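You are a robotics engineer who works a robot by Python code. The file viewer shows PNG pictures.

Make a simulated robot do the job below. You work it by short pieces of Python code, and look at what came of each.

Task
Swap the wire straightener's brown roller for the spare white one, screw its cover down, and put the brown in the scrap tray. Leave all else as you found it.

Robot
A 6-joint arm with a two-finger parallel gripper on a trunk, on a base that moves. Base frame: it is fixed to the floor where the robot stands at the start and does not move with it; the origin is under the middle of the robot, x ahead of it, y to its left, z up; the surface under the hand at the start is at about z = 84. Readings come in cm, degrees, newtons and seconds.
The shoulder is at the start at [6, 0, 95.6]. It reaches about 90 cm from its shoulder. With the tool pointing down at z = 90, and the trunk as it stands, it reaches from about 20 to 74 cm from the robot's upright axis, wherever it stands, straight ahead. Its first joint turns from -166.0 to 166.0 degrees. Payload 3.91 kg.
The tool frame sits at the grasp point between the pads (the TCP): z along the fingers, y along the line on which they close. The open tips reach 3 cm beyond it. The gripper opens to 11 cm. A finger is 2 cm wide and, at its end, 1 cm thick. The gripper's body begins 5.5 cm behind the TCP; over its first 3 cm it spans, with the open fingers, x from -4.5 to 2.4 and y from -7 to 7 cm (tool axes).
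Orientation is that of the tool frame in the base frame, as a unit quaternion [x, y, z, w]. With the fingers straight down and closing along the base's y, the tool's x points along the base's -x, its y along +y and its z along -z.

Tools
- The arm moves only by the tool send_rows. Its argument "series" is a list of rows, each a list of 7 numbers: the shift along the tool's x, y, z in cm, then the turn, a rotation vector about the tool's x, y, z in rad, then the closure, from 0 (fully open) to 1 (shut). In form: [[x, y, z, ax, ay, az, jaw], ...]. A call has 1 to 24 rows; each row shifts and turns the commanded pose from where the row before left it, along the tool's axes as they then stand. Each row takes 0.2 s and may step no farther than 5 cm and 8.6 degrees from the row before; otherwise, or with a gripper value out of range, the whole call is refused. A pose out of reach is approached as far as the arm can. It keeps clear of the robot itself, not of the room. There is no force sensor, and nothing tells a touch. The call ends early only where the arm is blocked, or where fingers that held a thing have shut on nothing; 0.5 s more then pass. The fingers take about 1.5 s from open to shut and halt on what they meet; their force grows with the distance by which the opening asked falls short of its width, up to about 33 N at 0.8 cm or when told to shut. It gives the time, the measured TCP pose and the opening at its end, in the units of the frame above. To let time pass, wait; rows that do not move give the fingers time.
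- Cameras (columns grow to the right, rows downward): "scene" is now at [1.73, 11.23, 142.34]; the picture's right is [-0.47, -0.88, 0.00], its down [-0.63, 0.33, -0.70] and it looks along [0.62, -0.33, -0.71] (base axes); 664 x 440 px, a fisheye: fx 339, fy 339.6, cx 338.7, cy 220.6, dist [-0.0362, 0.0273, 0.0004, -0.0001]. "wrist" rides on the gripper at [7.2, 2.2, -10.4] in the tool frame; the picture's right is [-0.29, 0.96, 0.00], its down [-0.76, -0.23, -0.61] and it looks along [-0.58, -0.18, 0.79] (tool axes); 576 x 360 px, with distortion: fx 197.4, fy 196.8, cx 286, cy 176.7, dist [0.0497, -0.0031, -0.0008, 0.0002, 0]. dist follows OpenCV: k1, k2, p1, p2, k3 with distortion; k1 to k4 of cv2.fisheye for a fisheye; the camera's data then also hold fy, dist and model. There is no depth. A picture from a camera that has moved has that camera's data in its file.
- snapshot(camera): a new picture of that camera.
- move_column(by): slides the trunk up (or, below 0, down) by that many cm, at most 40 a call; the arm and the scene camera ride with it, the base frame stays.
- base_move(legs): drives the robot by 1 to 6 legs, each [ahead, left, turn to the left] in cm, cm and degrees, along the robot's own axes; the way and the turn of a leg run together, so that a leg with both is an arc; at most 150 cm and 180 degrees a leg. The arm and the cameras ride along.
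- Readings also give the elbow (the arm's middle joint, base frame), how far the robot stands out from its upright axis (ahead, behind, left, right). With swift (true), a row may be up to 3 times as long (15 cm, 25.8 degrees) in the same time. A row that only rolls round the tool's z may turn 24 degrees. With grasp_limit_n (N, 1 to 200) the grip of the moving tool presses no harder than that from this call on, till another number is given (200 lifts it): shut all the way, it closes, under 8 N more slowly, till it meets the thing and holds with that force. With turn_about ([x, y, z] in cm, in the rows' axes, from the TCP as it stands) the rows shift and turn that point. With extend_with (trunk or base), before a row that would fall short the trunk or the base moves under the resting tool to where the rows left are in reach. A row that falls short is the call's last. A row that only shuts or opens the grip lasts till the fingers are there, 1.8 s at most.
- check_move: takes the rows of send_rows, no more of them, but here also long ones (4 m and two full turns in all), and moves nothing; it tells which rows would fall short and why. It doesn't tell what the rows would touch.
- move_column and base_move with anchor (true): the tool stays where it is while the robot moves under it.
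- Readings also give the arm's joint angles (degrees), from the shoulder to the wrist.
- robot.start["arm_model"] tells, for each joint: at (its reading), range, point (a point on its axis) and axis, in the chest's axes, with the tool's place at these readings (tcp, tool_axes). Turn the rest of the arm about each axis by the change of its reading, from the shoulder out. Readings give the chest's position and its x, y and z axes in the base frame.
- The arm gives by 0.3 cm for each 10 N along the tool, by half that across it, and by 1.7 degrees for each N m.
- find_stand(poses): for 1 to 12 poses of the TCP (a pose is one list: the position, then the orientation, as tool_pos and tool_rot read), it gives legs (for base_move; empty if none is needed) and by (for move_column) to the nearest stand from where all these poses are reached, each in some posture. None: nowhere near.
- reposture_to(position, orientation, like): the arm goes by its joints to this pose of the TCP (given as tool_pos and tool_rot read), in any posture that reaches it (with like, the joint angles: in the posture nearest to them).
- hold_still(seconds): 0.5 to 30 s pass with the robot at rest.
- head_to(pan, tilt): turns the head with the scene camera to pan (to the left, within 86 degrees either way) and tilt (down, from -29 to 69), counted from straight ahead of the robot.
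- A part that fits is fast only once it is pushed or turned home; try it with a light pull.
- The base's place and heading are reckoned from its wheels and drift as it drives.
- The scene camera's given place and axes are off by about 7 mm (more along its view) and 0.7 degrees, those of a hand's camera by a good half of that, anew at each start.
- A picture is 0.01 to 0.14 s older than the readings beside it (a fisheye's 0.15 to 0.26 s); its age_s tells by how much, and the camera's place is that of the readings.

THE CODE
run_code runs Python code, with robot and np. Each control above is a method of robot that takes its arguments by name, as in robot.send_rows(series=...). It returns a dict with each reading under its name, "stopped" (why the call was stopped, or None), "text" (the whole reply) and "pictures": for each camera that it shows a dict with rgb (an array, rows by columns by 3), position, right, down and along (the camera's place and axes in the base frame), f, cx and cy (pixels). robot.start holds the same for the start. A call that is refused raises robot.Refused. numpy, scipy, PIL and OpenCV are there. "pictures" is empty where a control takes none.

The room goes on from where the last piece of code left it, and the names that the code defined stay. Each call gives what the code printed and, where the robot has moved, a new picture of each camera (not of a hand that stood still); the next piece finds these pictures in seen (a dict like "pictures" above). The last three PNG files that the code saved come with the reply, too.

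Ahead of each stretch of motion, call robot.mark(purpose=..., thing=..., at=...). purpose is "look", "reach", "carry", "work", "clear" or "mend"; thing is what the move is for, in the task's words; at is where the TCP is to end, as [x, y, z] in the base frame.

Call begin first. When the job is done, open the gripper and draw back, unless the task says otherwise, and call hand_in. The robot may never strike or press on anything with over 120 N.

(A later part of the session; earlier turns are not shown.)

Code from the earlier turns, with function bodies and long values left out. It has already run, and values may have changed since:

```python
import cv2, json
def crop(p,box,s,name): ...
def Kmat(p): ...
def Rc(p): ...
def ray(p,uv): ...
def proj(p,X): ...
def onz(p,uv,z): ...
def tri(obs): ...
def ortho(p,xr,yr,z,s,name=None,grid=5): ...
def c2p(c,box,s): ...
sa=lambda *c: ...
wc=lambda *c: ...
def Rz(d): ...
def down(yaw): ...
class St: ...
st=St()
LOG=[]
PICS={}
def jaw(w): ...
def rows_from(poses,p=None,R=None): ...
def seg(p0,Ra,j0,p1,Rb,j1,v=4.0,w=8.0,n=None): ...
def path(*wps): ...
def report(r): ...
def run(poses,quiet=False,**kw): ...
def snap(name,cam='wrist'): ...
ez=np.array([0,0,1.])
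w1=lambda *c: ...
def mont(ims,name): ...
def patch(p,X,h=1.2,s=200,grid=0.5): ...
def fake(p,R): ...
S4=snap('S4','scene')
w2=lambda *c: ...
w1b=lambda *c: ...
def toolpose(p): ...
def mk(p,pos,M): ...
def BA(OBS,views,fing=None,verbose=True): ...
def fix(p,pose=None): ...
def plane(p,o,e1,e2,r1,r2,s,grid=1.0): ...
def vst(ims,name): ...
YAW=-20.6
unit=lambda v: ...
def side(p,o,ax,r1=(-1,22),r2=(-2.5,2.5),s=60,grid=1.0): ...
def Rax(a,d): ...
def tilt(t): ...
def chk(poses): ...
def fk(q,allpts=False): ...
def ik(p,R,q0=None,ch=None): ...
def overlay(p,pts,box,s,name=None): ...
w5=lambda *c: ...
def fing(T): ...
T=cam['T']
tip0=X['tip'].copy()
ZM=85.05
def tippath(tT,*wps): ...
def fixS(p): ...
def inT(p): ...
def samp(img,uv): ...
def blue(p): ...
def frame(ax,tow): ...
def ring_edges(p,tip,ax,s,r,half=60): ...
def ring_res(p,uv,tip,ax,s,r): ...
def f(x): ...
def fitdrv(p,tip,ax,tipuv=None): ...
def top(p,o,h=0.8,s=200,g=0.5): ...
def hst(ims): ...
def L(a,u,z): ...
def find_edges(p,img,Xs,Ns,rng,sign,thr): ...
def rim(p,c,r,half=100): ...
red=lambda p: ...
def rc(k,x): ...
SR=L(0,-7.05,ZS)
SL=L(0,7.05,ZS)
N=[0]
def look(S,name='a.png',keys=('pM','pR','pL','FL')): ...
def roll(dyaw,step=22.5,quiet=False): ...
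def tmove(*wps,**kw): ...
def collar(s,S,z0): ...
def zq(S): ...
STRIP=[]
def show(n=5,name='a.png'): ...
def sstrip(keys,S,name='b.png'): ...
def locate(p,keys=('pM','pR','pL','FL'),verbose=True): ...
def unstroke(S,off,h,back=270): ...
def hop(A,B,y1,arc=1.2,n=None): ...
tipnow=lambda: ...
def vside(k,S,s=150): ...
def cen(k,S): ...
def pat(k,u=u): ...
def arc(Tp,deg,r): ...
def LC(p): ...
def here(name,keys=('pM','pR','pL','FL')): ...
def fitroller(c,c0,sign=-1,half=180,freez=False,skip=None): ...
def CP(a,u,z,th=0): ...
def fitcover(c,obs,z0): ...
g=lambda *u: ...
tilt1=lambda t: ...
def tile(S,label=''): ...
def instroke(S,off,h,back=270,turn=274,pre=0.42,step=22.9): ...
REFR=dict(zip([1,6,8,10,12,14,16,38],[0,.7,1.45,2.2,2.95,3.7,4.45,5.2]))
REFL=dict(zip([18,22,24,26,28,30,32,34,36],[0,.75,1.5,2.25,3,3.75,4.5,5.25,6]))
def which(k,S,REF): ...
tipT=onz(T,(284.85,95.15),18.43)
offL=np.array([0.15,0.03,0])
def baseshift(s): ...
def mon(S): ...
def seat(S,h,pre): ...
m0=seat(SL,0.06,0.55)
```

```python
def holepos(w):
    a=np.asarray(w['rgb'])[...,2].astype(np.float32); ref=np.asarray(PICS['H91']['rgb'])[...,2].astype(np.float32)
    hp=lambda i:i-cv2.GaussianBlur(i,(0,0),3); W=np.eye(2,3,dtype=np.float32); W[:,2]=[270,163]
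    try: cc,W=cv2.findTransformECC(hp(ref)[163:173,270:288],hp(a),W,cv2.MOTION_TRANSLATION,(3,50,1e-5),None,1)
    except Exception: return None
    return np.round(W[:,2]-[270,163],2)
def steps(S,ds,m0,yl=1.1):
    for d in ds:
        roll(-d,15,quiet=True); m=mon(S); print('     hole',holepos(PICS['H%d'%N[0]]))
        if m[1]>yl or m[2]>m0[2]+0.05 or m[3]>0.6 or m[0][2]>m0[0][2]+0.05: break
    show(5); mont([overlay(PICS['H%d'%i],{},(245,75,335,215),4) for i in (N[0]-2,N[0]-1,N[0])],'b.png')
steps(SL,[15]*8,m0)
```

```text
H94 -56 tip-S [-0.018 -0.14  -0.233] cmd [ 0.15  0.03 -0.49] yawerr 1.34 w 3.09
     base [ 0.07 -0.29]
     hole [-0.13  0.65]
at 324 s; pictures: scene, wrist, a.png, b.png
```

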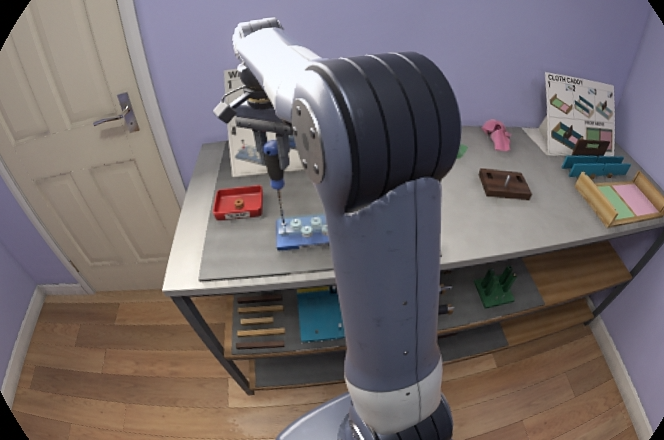

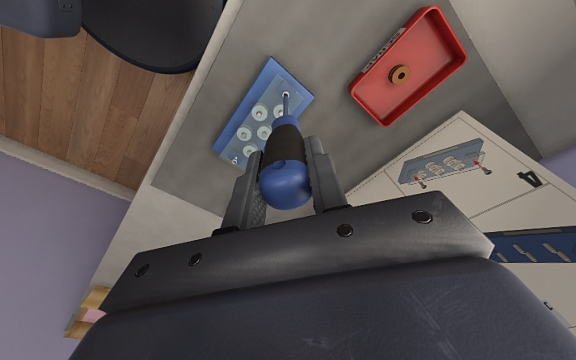

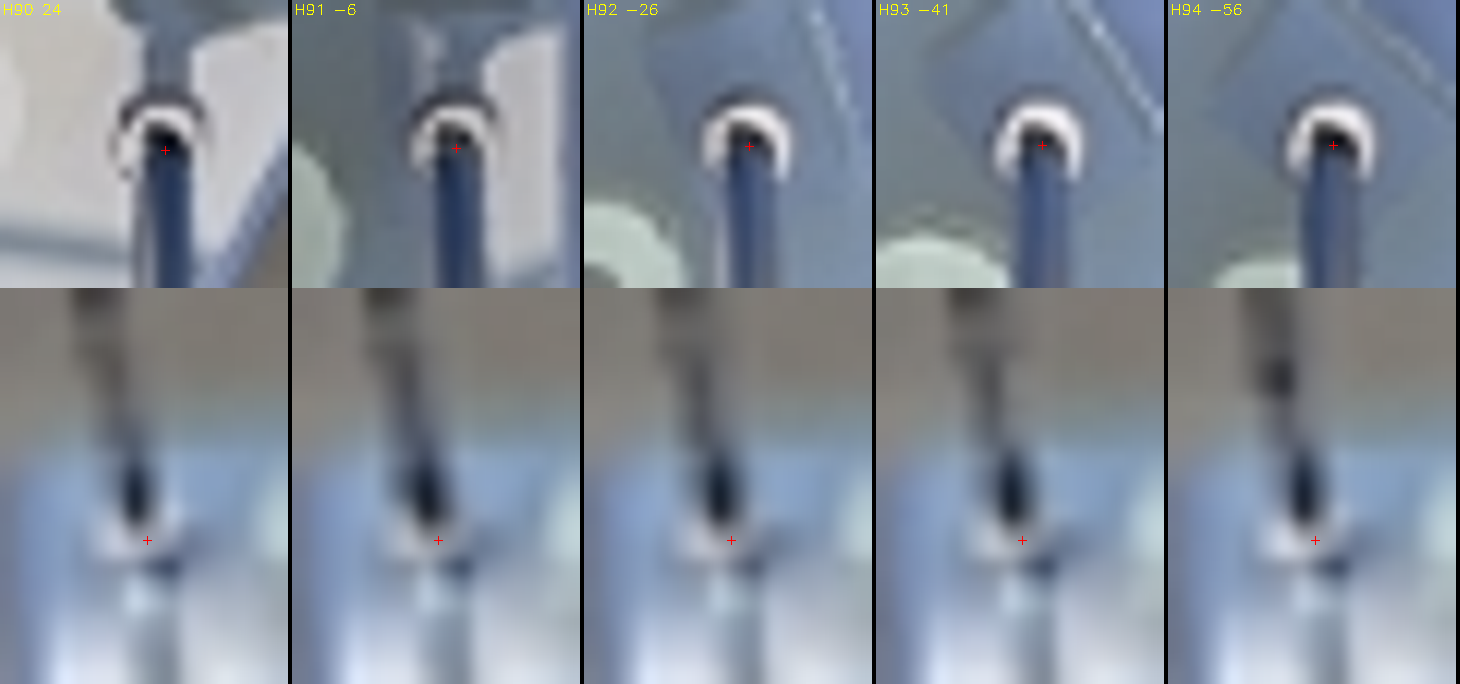

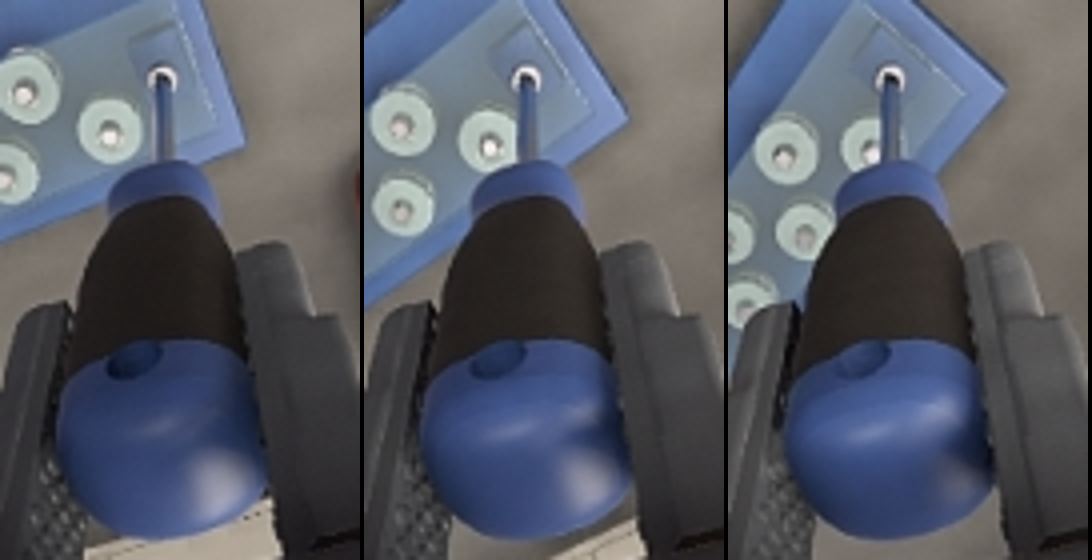

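```python
steps(SL,[10,10],m0,yl=2.0)
```

```text
H95 -66 tip-S [-0.019 -0.128 -0.214] cmd [ 0.15  0.03 -0.49] yawerr 1.53 w 3.09
     base [ 0.11 -0.3 ]
     hole [-0.2   0.59]
  H96 -76 tip-S [-0.028 -0.109 -0.195] cmd [ 0.15  0.03 -0.49] yawerr 1.81 w 3.09
     base [ 0.03 -0.3 ]
     hole [-0.26  0.65]
at 325 s; pictures: scene, wrist, a.png, b.png
```

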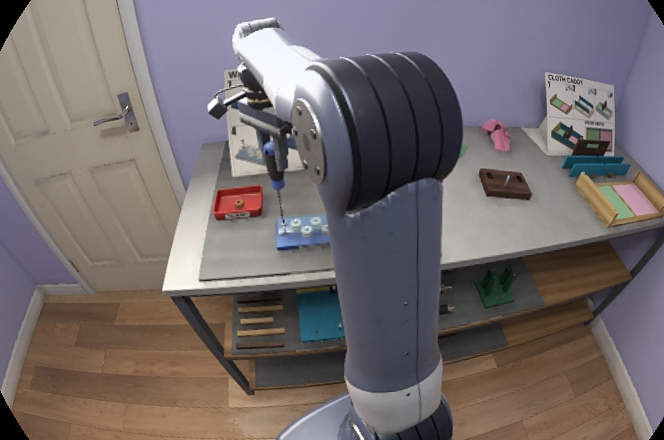

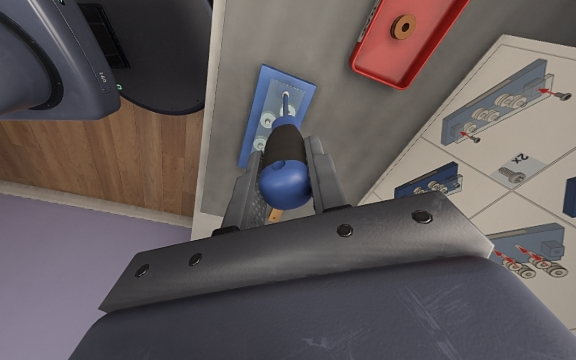

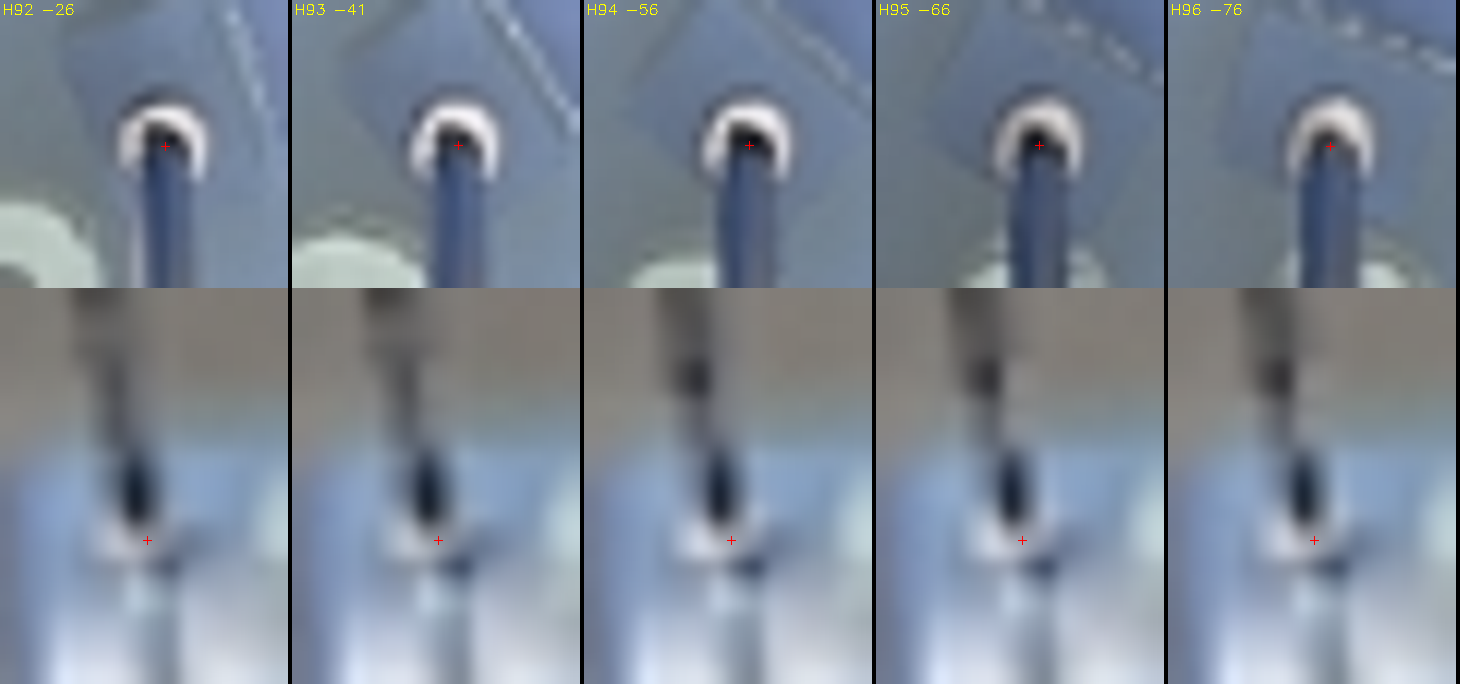

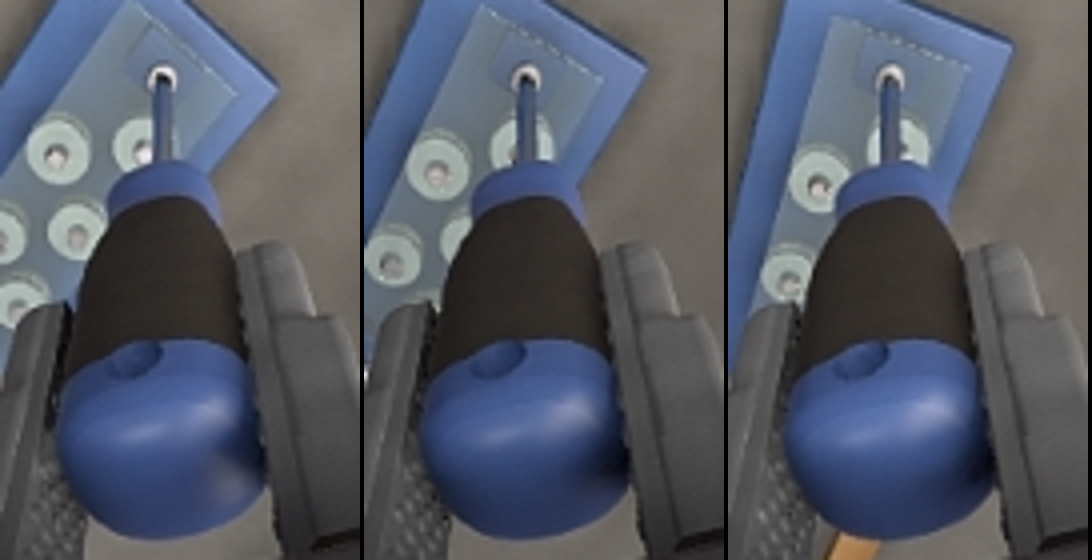

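```python
steps(SL,[14],m0,yl=2.5)
```

```text
H97 -90 tip-S [-0.122  0.001 -0.17 ] cmd [ 0.15  0.03 -0.49] yawerr 1.95 w 3.11
     base [ 0.05 -0.34]
     hole [-0.81  1.16]
at 326 s; pictures: scene, wrist, a.png, b.png
```

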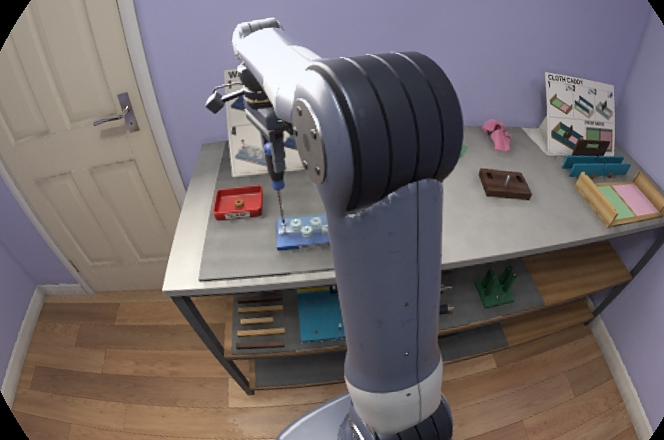

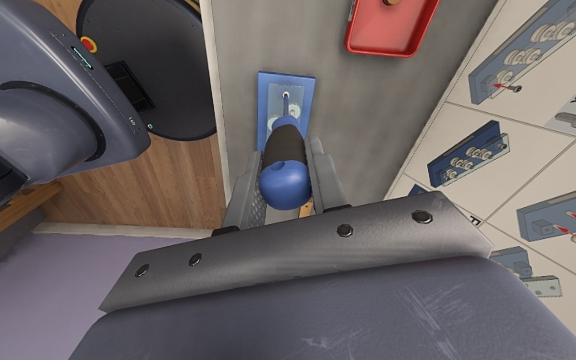

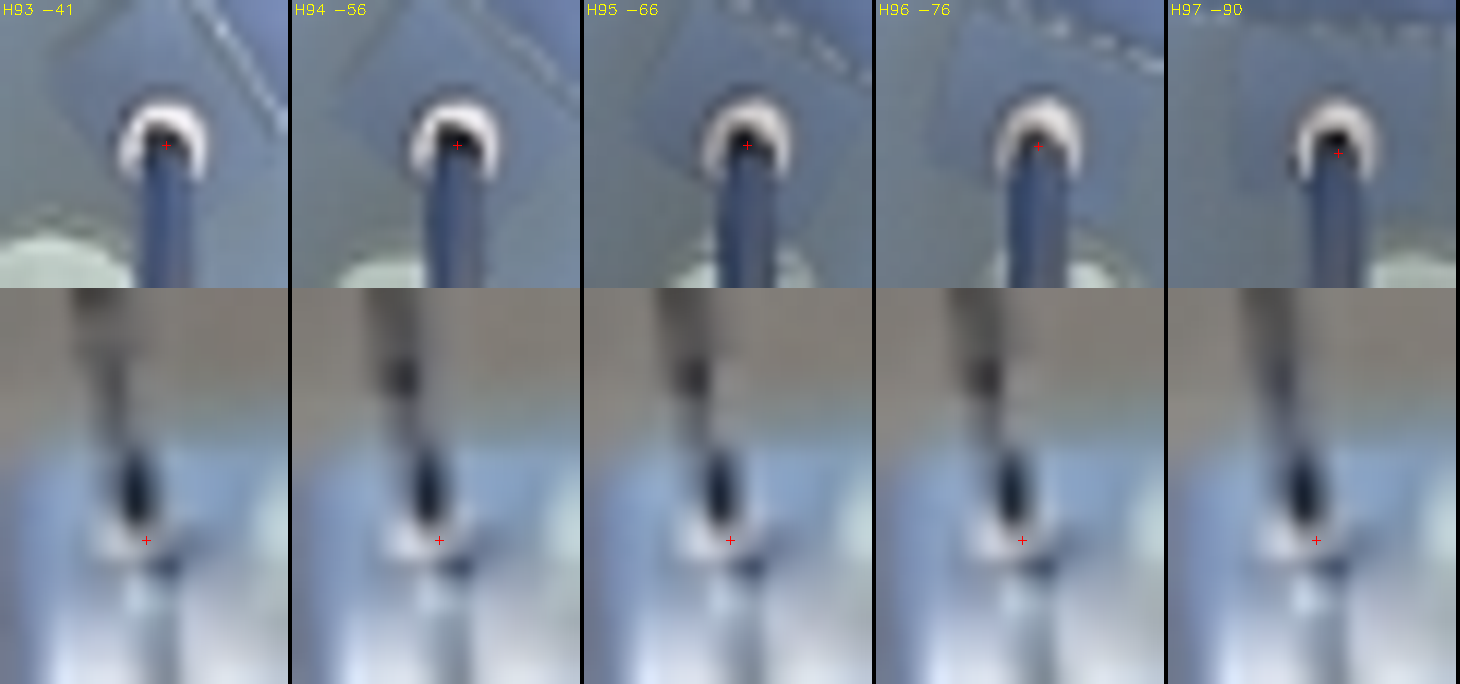

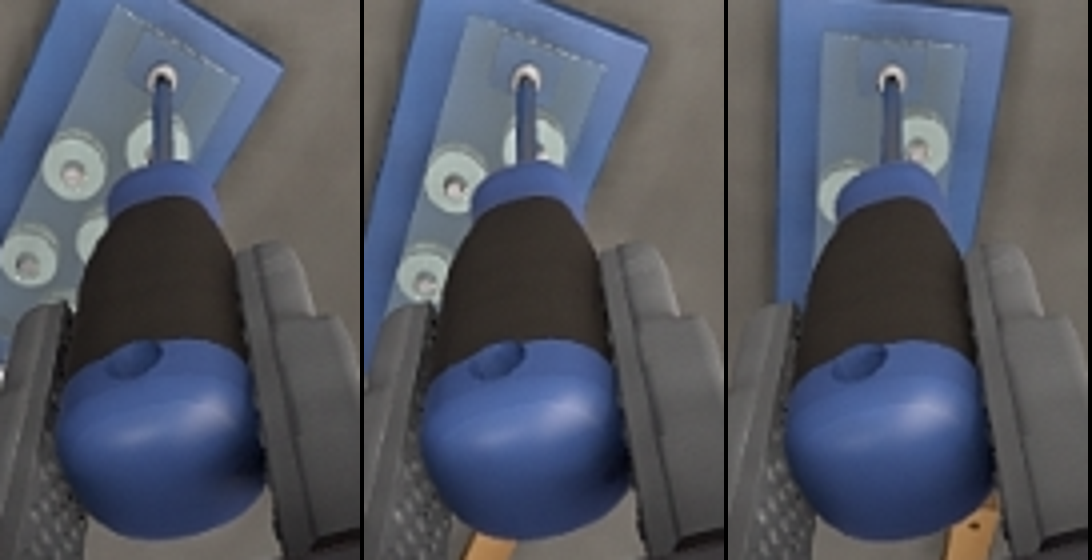

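```python
tmove(dict(p=SL+offL-ez*0.35,yaw=st.yaw+5,n=1),dict(p=SL+offL+ez*0.7,n=2)); mon(SL); which(N[0],SL,REFL)
robot.mark(purpose='carry',thing="screwdriver to the cover's right screw",at=(SR+ez*19.2).tolist())
offR=np.array([0.10,0.05,0])
hop(tipnow(),SR+offR+ez*0.8,141.0); e=look(SR); show(1,'b.png')
```

```text
t 326.7 cmd [ 52.8    -2.884 108.37 ] err [-0.03   0.074  0.04 ] roterr [0.154 0.17  0.6  ] w 3.11 q [3.6, 25.8, 0.0, 60.4, 0.2, 94.0, 80.4] stopped None
  H98 -85 tip-S [0.038 0.111 0.789] cmd [0.15 0.03 0.7 ] yawerr 0.65 w 3.11
     base [ 0.1 -0.3]
  match 98 {0: 18, 0.75: 18, 1.5: 23, 2.25: 26, 3: 28, 3.75: 27, 4.5: 31, 5.25: 31, 6: 32}
t 329.3 cmd [ 47.517 -15.566 108.47 ] err [0.023 0.046 0.15 ] roterr [-0.185 -0.178  0.209] w 3.11 q [20.5, 21.4, 0.0, 66.1, 0.0, 92.2, -161.8] stopped None
loc [-0.072 -0.029 -0.009 -0.072] n 92 med 0.08934141597605305
H99 tip-target [ 0.063 -0.034  0.957]  cmd tip-target [0.1  0.05 0.8 ]
at 329 s; pictures: scene, wrist, a.png, b.png
```

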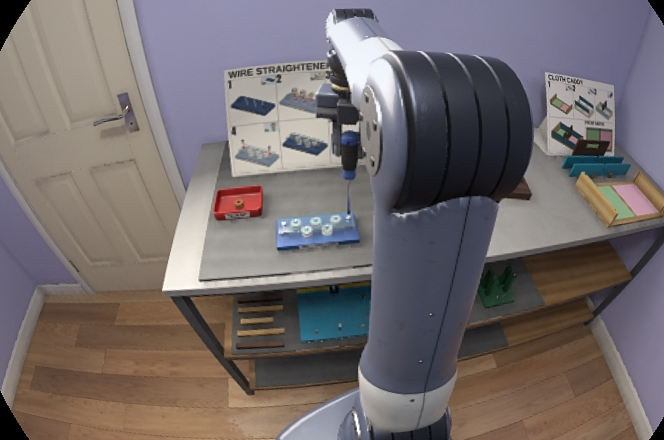

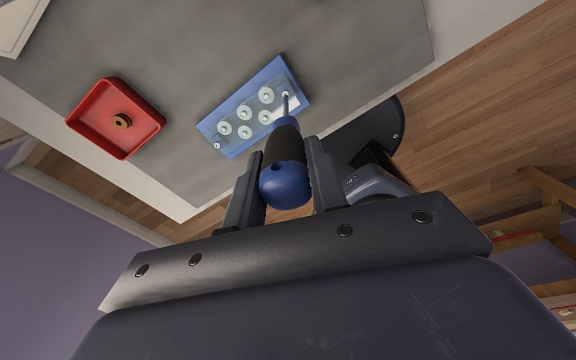

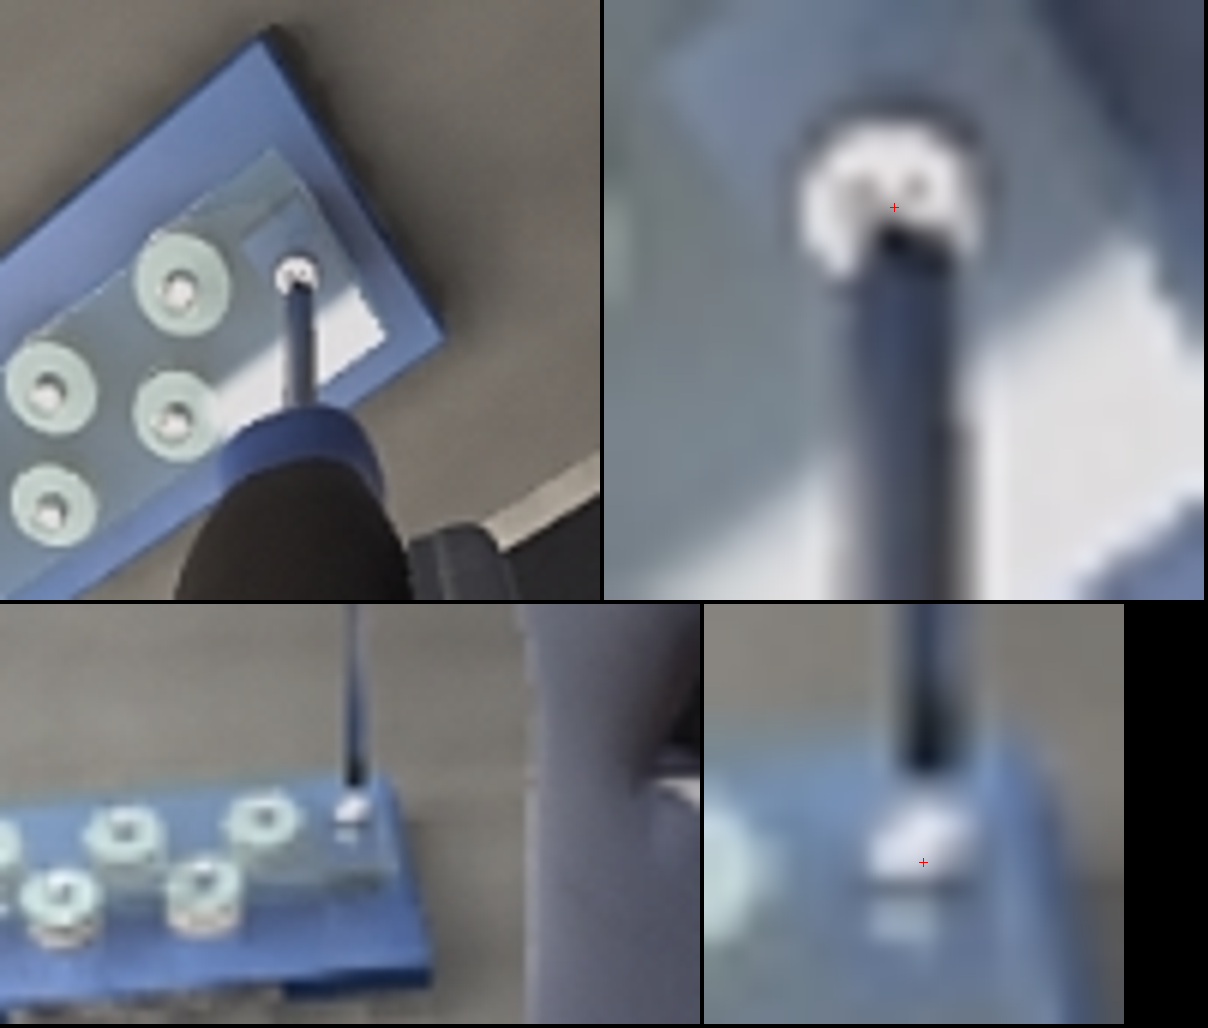

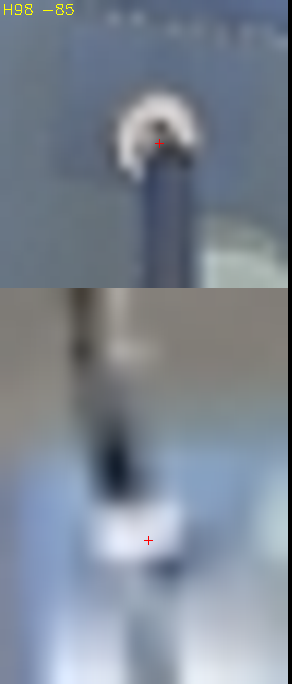

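```python
tipT=onz(T,(285.35,95.3),18.43); print(tipT)
robot.mark(purpose='work',thing="cover's right screw",at=(SR+ez*18.2).tolist())
instroke(SR,offR,0.13); which(N[0],SR,REFR)
roll(270,quiet=True); m0=seat(SR,0.06,0.55)
roll(-165,20,quiet=True); m=mon(SR)
if m[1]<1.0: steps(SR,[25,20,20],m0,yl=1.15)
else: show(3)
```

```text
[ 0.268  0.058 18.43 ]
  H100 hover tip-S [-0.023  0.042  1.034] cmd [0.032 0.028 0.8  ] yawerr 101.33 w 3.11
  H101 seated tip-S [-0.028  0.075  0.028] cmd [ 0.032  0.028 -0.29 ] yawerr 101.24 w 3.11
  H102 turned tip-S [-0.024 -0.001 -0.056] cmd [ 0.032  0.028 -0.29 ] yawerr 101.16 w 3.11
  H103 up tip-S [-0.     0.078  0.802] cmd [0.1  0.05 0.73] yawerr 101.28 w 3.11
  match 103 {0: 12, 0.7: 14, 1.45: 10, 2.2: 13, 2.95: 16, 3.7: 23, 4.45: 21, 5.2: 25}
  H104 hover tip-S [-0.034  0.149  0.9  ] cmd [0.1  0.05 0.73] yawerr 100.91 w 3.11
  H105 411 tip-S [-0.012  0.083 -0.139] cmd [ 0.121 -0.04  -0.49 ] yawerr 100.98 w 3.11
     base [-0.18 -0.2 ]
  H106 246 tip-S [ 0.05  -0.02  -0.183] cmd [ 0.121 -0.04  -0.49 ] yawerr 101.33 w 3.11
     base [-0.15 -0.24]
at 341 s; pictures: scene, wrist, a.png
```

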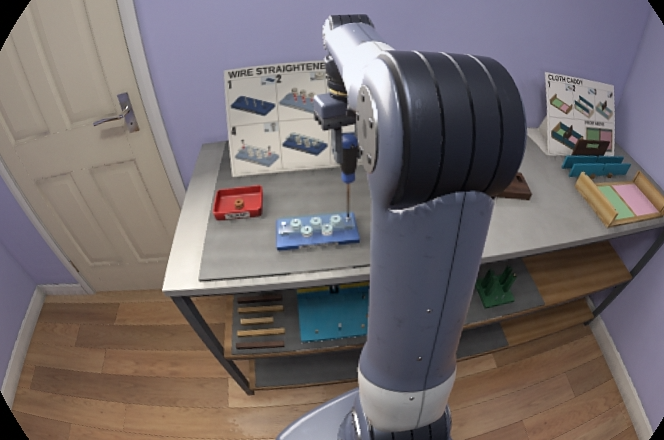

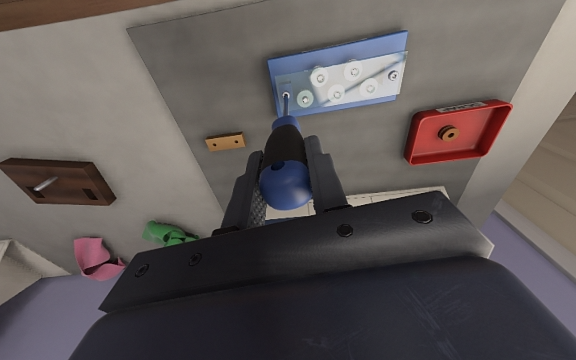

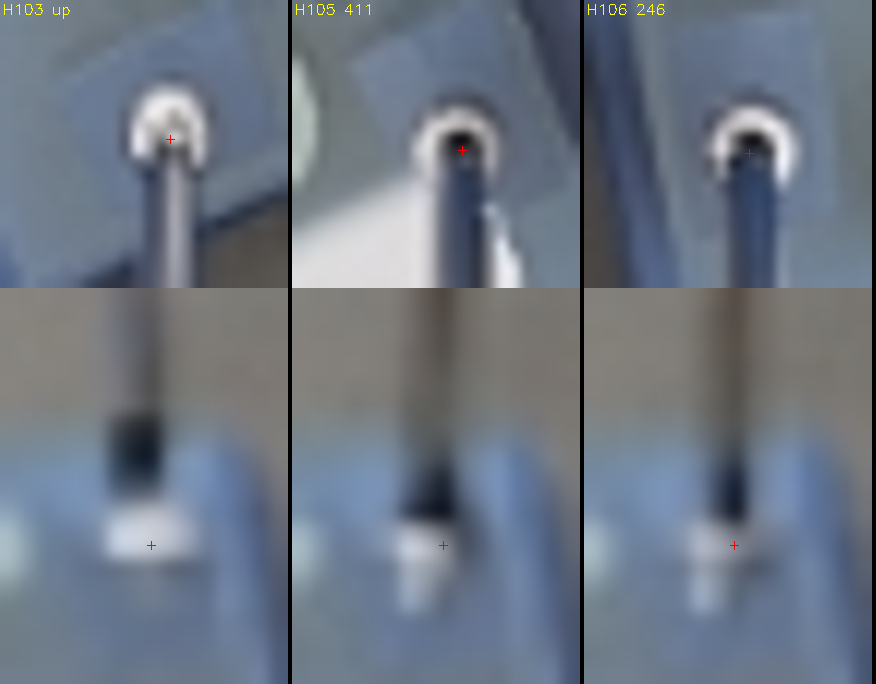

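```python
for p_,R_,r in LOG[-8:]: print(r['time_s'],r['tool_pos'],r['joint angles'],r['stopped'],[l for l in r['text'].split('\n') if 'short' in l or 'reach' in l or 'row' in l])
t=tipnow(); st.R=Rz(100.9)*st.R; st.yaw=st.yaw+100.9-360; st.p=t-st.R.apply(tipT)
print(st.yaw); report(st.last); print(toolpose(PICS['H106'])[0]-st.p)
```

```text
329.3 [47.54, -15.52, 108.62] [20.5, 21.4, 0.0, 66.1, 0.0, 92.2, -161.8] None []
329.9 [47.45, -15.38, 108.62] [20.5, 21.4, 0.0, 66.1, 0.0, 92.4, -172.7] None ['out of reach, approached as far as the arm can: row 1 (row 1: joint 6 at its end (1 is at the shoulder); short by 0.2 cm and 12.0 degrees)']
330.8 [47.34, -15.41, 107.65] [20.5, 21.5, 0.0, 67.4, -0.1, 90.9, -172.6] None []
333.7 [47.57, -15.84, 107.58] [20.6, 21.8, 0.0, 67.3, -0.4, 90.9, 101.2] None []
334.6 [47.56, -15.78, 108.41] [20.8, 21.8, 0.0, 65.9, -0.1, 92.3, 96.9] None []
337.6 [47.63, -15.33, 108.58] [20.3, 21.6, 0.0, 65.9, -0.2, 92.5, -172.2] None []
338.5 [47.68, -15.45, 107.51] [20.1, 21.9, 0.0, 67.2, -0.4, 91.0, -172.1] None []
340.7 [47.93, -15.67, 107.42] [20.0, 22.5, 0.0, 66.5, -0.8, 90.9, -7.4] None []
-13.100000000000023
t 340.7 cmd [ 48.025 -15.964 107.18 ] err [-0.095  0.294  0.24 ] roterr [-0.784  0.205  0.356] w 3.11 q [20.0, 22.5, 0.0, 66.5, -0.8, 90.9, -7.4] stopped None
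[-0.032  0.359  0.315]
at 341 s; pictures: none, as the robot has not moved
```

```python
st.p=st.p+np.array([-0.07,0.34,0])
tmove(dict(p=SR+offR-ez*0.5,yaw=st.yaw-16,n=2)); m=mon(SR)
if m[1]<1.5: steps(SR,[15,15,15],m0,yl=1.5)
```

```text
t 341.6 cmd [ 47.963 -15.938 107.17 ] err [-0.123  0.058  0.37 ] roterr [-0.111  0.029  0.388] w 3.11 q [20.7, 22.6, 0.0, 66.3, -0.1, 91.1, 7.9] stopped None
  H107 -29 tip-S [ 0.041 -0.032 -0.113] cmd [ 0.1   0.05 -0.5 ] yawerr 0.5 w 3.11
     base [-0.15 -0.3 ]
  H108 -44 tip-S [ 0.005 -0.029 -0.082] cmd [ 0.1   0.05 -0.5 ] yawerr 0.48 w 3.11
     base [-0.13 -0.24]
     hole [-0.81  1.1 ]
at 342 s; pictures: scene, wrist, a.png, b.png
```

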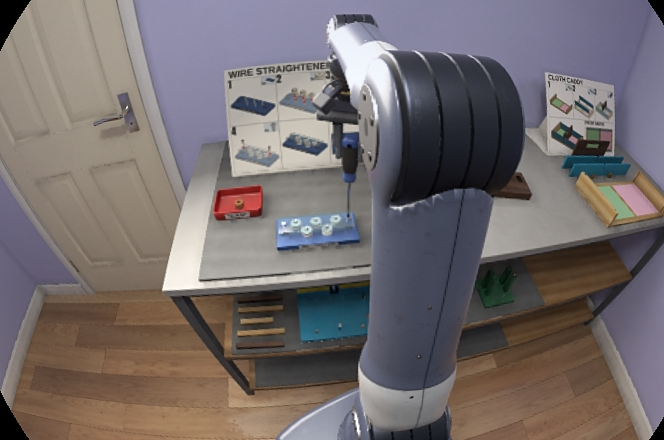

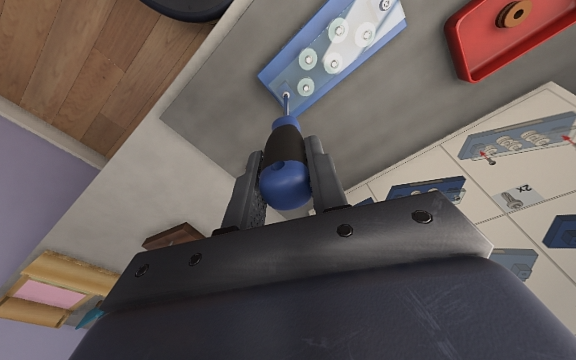

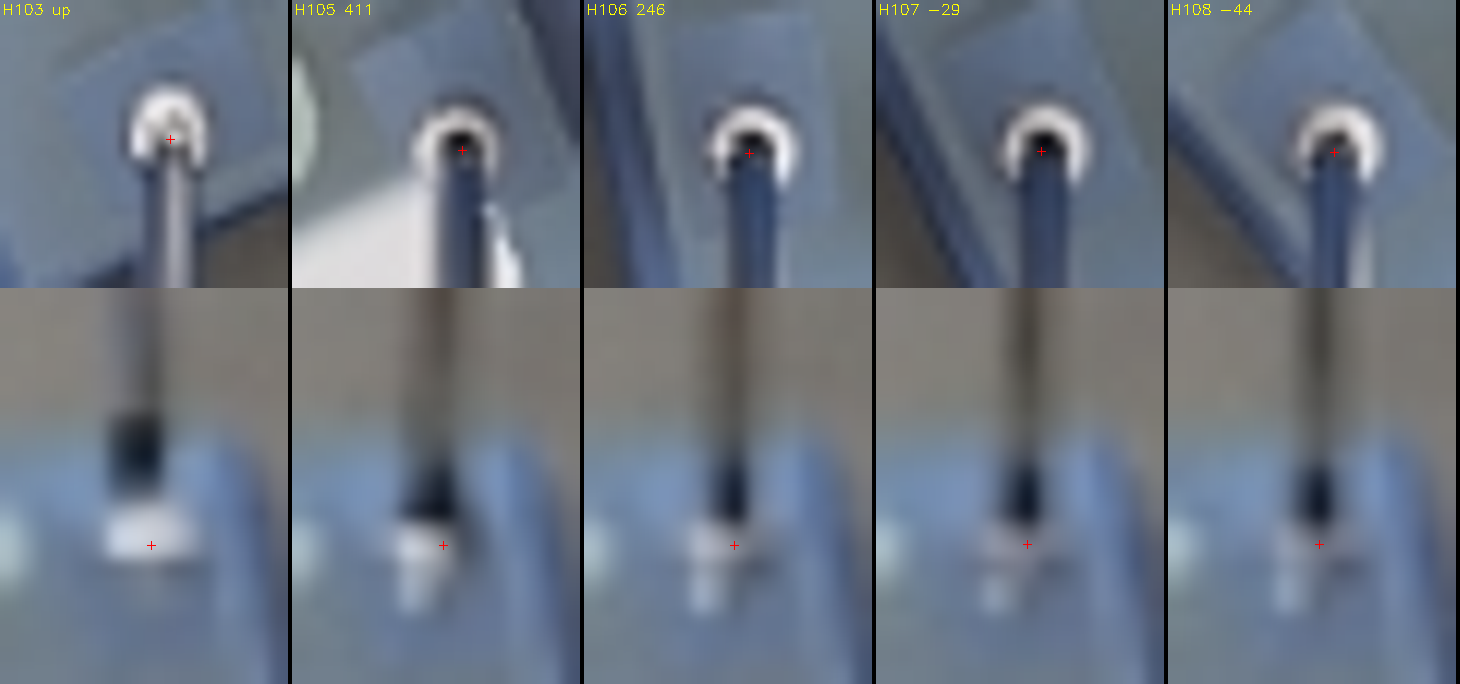

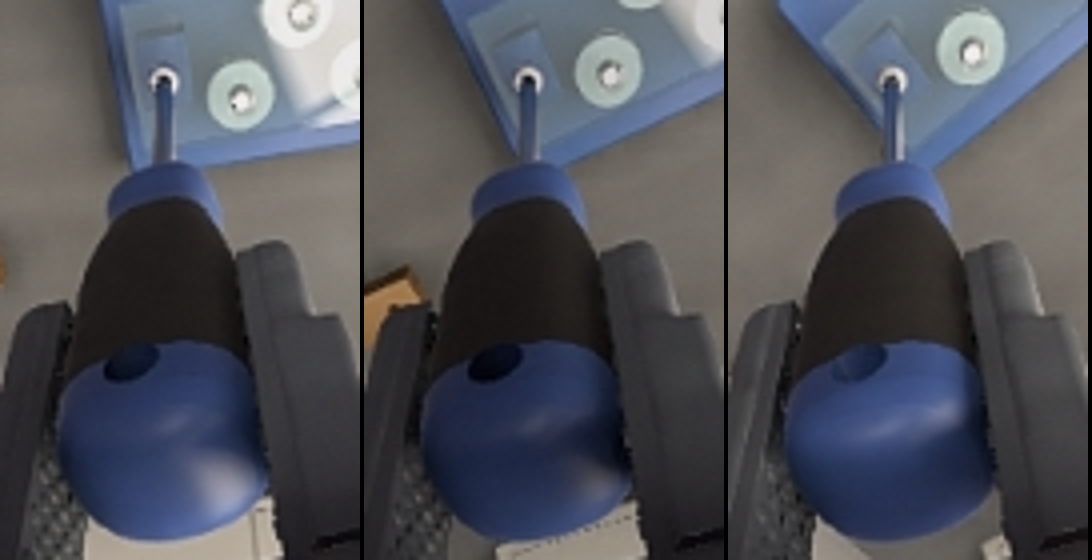

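```python
m0=(np.array([0,0,-0.05]),)+m0[1:]
steps(SR,[20]*6,m0,yl=1.35)
```

```text
H109 -64 tip-S [-0.013 -0.032 -0.103] cmd [ 0.1   0.05 -0.5 ] yawerr 0.88 w 3.11
     base [-0.19 -0.36]
     hole [-0.96  1.35]
  H110 -84 tip-S [-0.02  -0.03  -0.173] cmd [ 0.1   0.05 -0.5 ] yawerr 1.28 w 3.11
     base [-0.13 -0.31]
     hole [-0.22  0.71]
  H111 -104 tip-S [-0.05  -0.027 -0.186] cmd [ 0.1   0.05 -0.5 ] yawerr 1.69 w 3.11
     base [-0.21 -0.32]
     hole [-0.87  1.18]
at 345 s; pictures: scene, wrist, a.png, b.png
```

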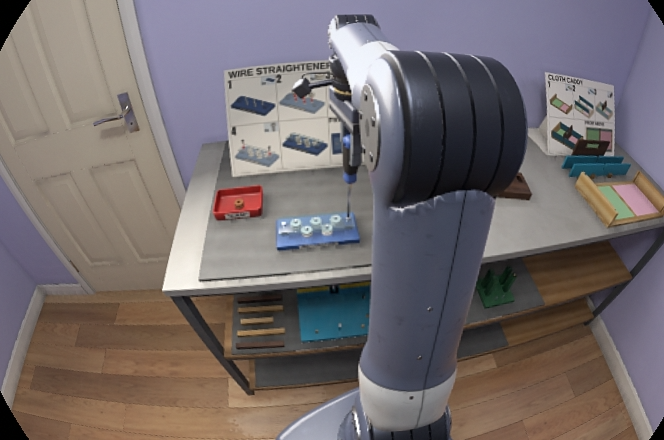

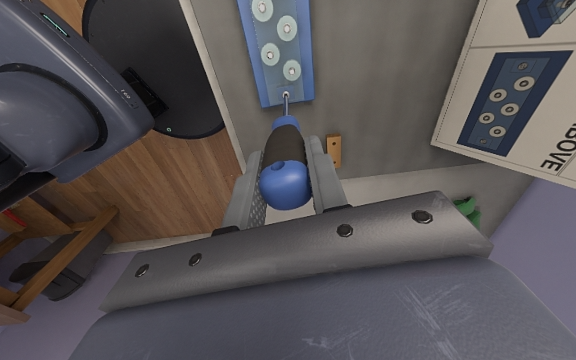

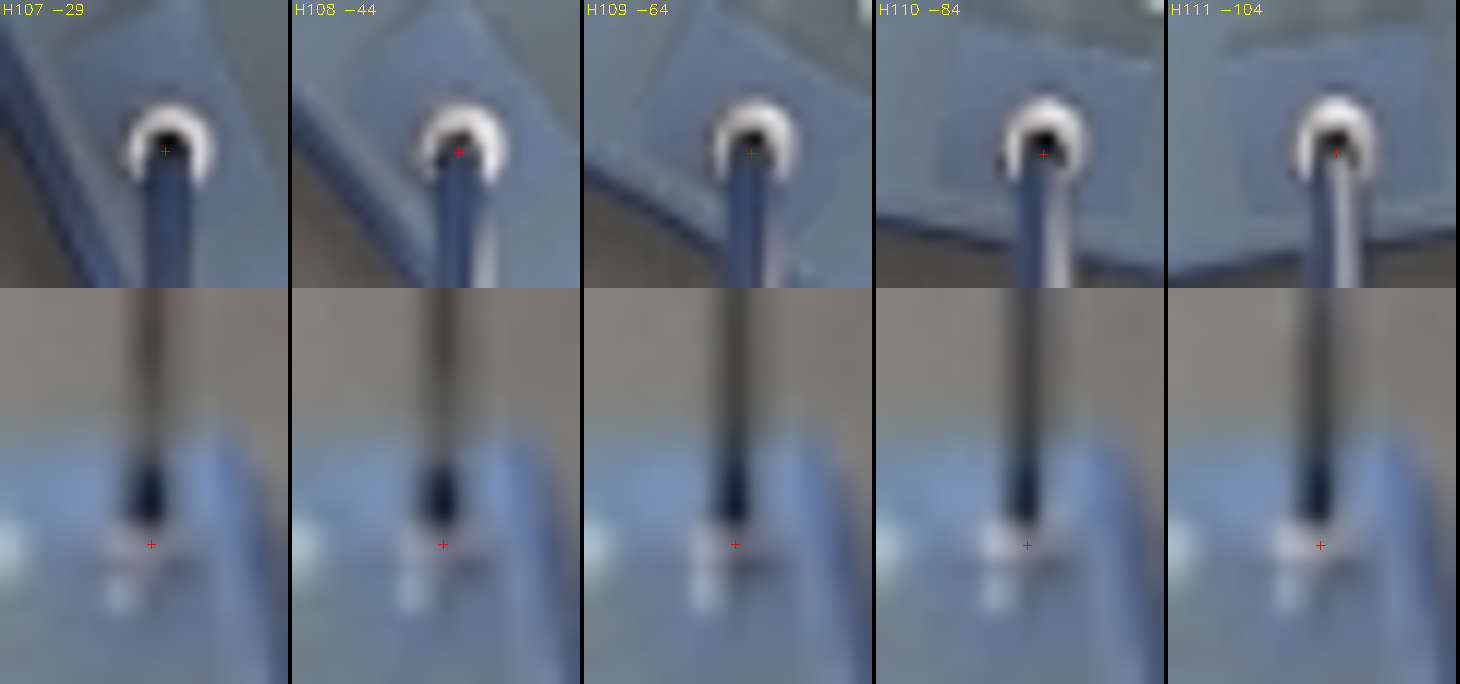

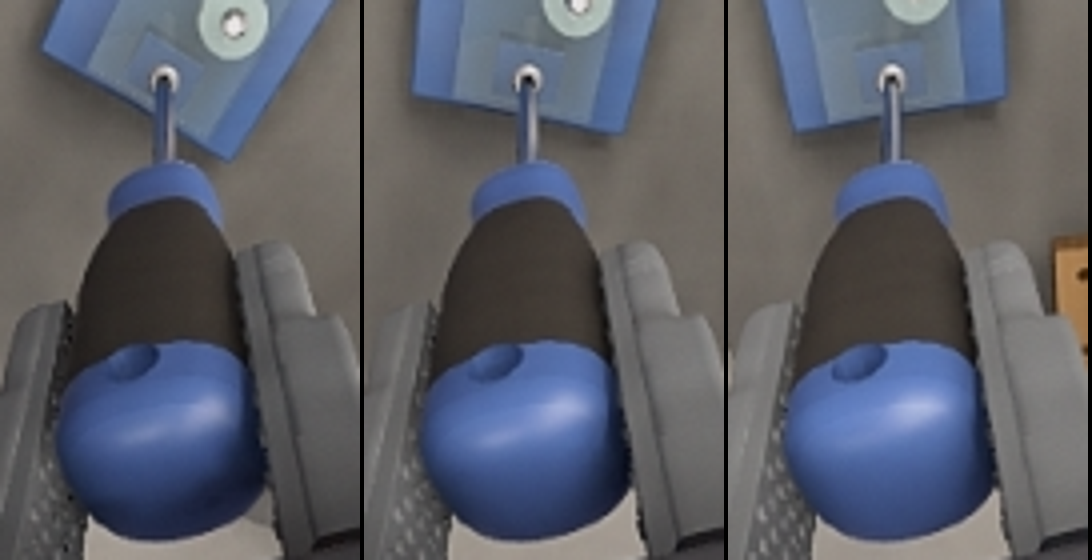

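```python
steps(SR,[11],m0,yl=2.5)
robot.mark(purpose='clear',thing="cover's right screw",at=(SR+ez*20).tolist())
tmove(dict(p=SR+offR-ez*0.35,yaw=YAW-90,n=1),dict(p=SR+offR+ez*0.3,n=1),dict(p=SR+offR+ez*1.6,n=1)); e=look(SR); which(N[0],SR,REFR)
print(LC(tip0))
```

```text
H112 -115 tip-S [-0.04  -0.012 -0.107] cmd [ 0.1   0.05 -0.5 ] yawerr 2.11 w 3.11
     base [-0.19 -0.33]
     hole [-0.73  1.11]
t 346.2 cmd [ 47.609 -15.987 109.27 ] err [0.171 0.057 0.09 ] roterr [-0.319  0.058  0.396] w 3.11 q [20.6, 22.0, 0.0, 63.9, -0.4, 94.1, 89.7] stopped None
loc [-0.108 -0.054  0.025 -0.141] n 64 med 0.10079856850924358
H113 tip-target [ 0.111 -0.057  1.78 ]  cmd tip-target [0.1  0.05 1.6 ]
  match 113 {0: 12, 0.7: 13, 1.45: 12, 2.2: 12, 2.95: 17, 3.7: 18, 4.45: 18, 5.2: 22}
[10.904 -5.051 85.523]
at 346 s; pictures: scene, wrist, b.png, a.png
```

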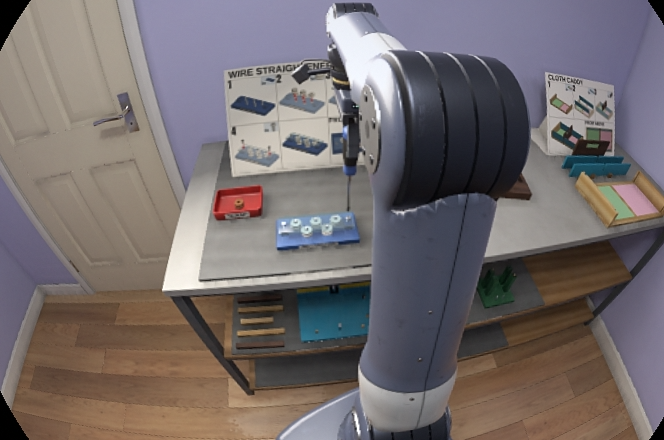

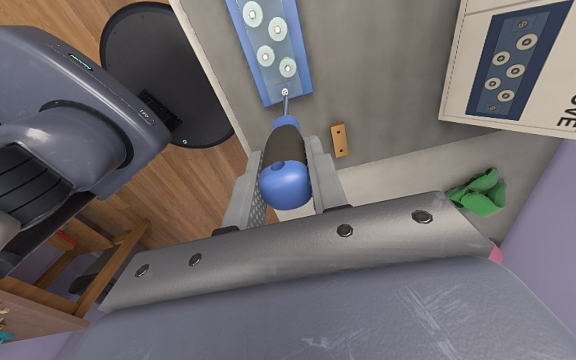

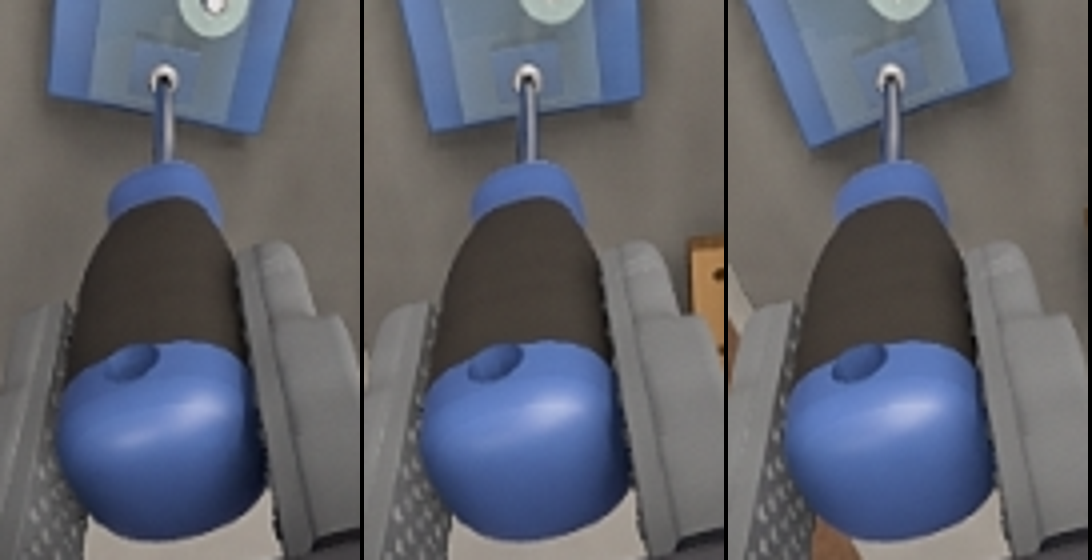

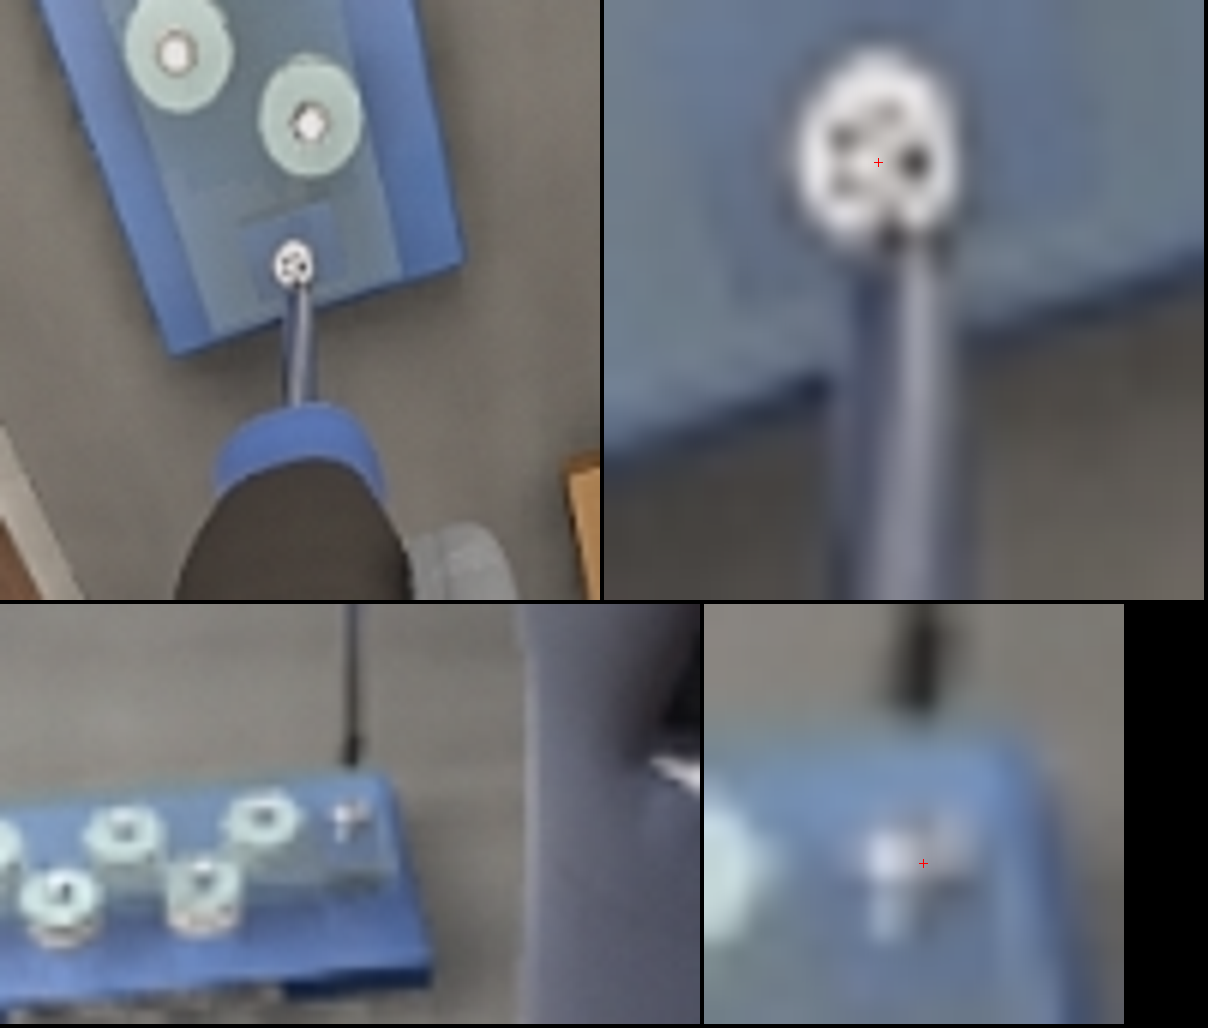

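```python
T2=L(12.1,-5.05,ZM); piv=np.array([-0.1,0,0.85]); Rr=tipT[2]-piv[2]
robot.mark(purpose='carry',thing="screwdriver back to its place",at=(arc(T2,83,Rr-0.3)+ez*0.85).tolist())
tmove(dict(p=L(2,-6.7,91.2),n=1),dict(p=L(9,-5.5,90.3),n=2),dict(p=T2+ez*2.5,n=1),dict(p=T2+ez*0.8,n=1),dict(p=T2+ez*0.05,n=2))
c0=st.p+st.R.apply(piv)
run(tippath(piv,dict(n=2),dict(p=c0-ez*0.3,n=1),*[dict(p=arc(T2,d,Rr-0.3),n=1) for d in (3,7,13,21,29,37)]),grasp_limit_n=4)
w=snap('E1'); s=snap('ES1','scene')
mont([overlay(fix(w),{},(200,0,380,230),3),overlay(fixS(s),{'T2':T2},(280,110,400,230),6)],'a.png')
```

```text
t 347.8 cmd [ 59.539 -18.422 103.53 ] err [0.061 0.092 0.   ] roterr [-0.319  0.058  0.396] w 3.11 q [18.7, 43.6, 0.0, 41.3, -0.4, 95.0, 91.6] stopped None
t 350.1 cmd [ 56.063 -27.833  99.7  ] err [0.197 0.023 0.26 ] roterr [0.    0.    0.396] w 3.16 q [28.9, 45.2, 0.0, 44.8, -0.1, 90.1, 81.4] stopped None
at 350 s; pictures: scene, wrist, a.png
```

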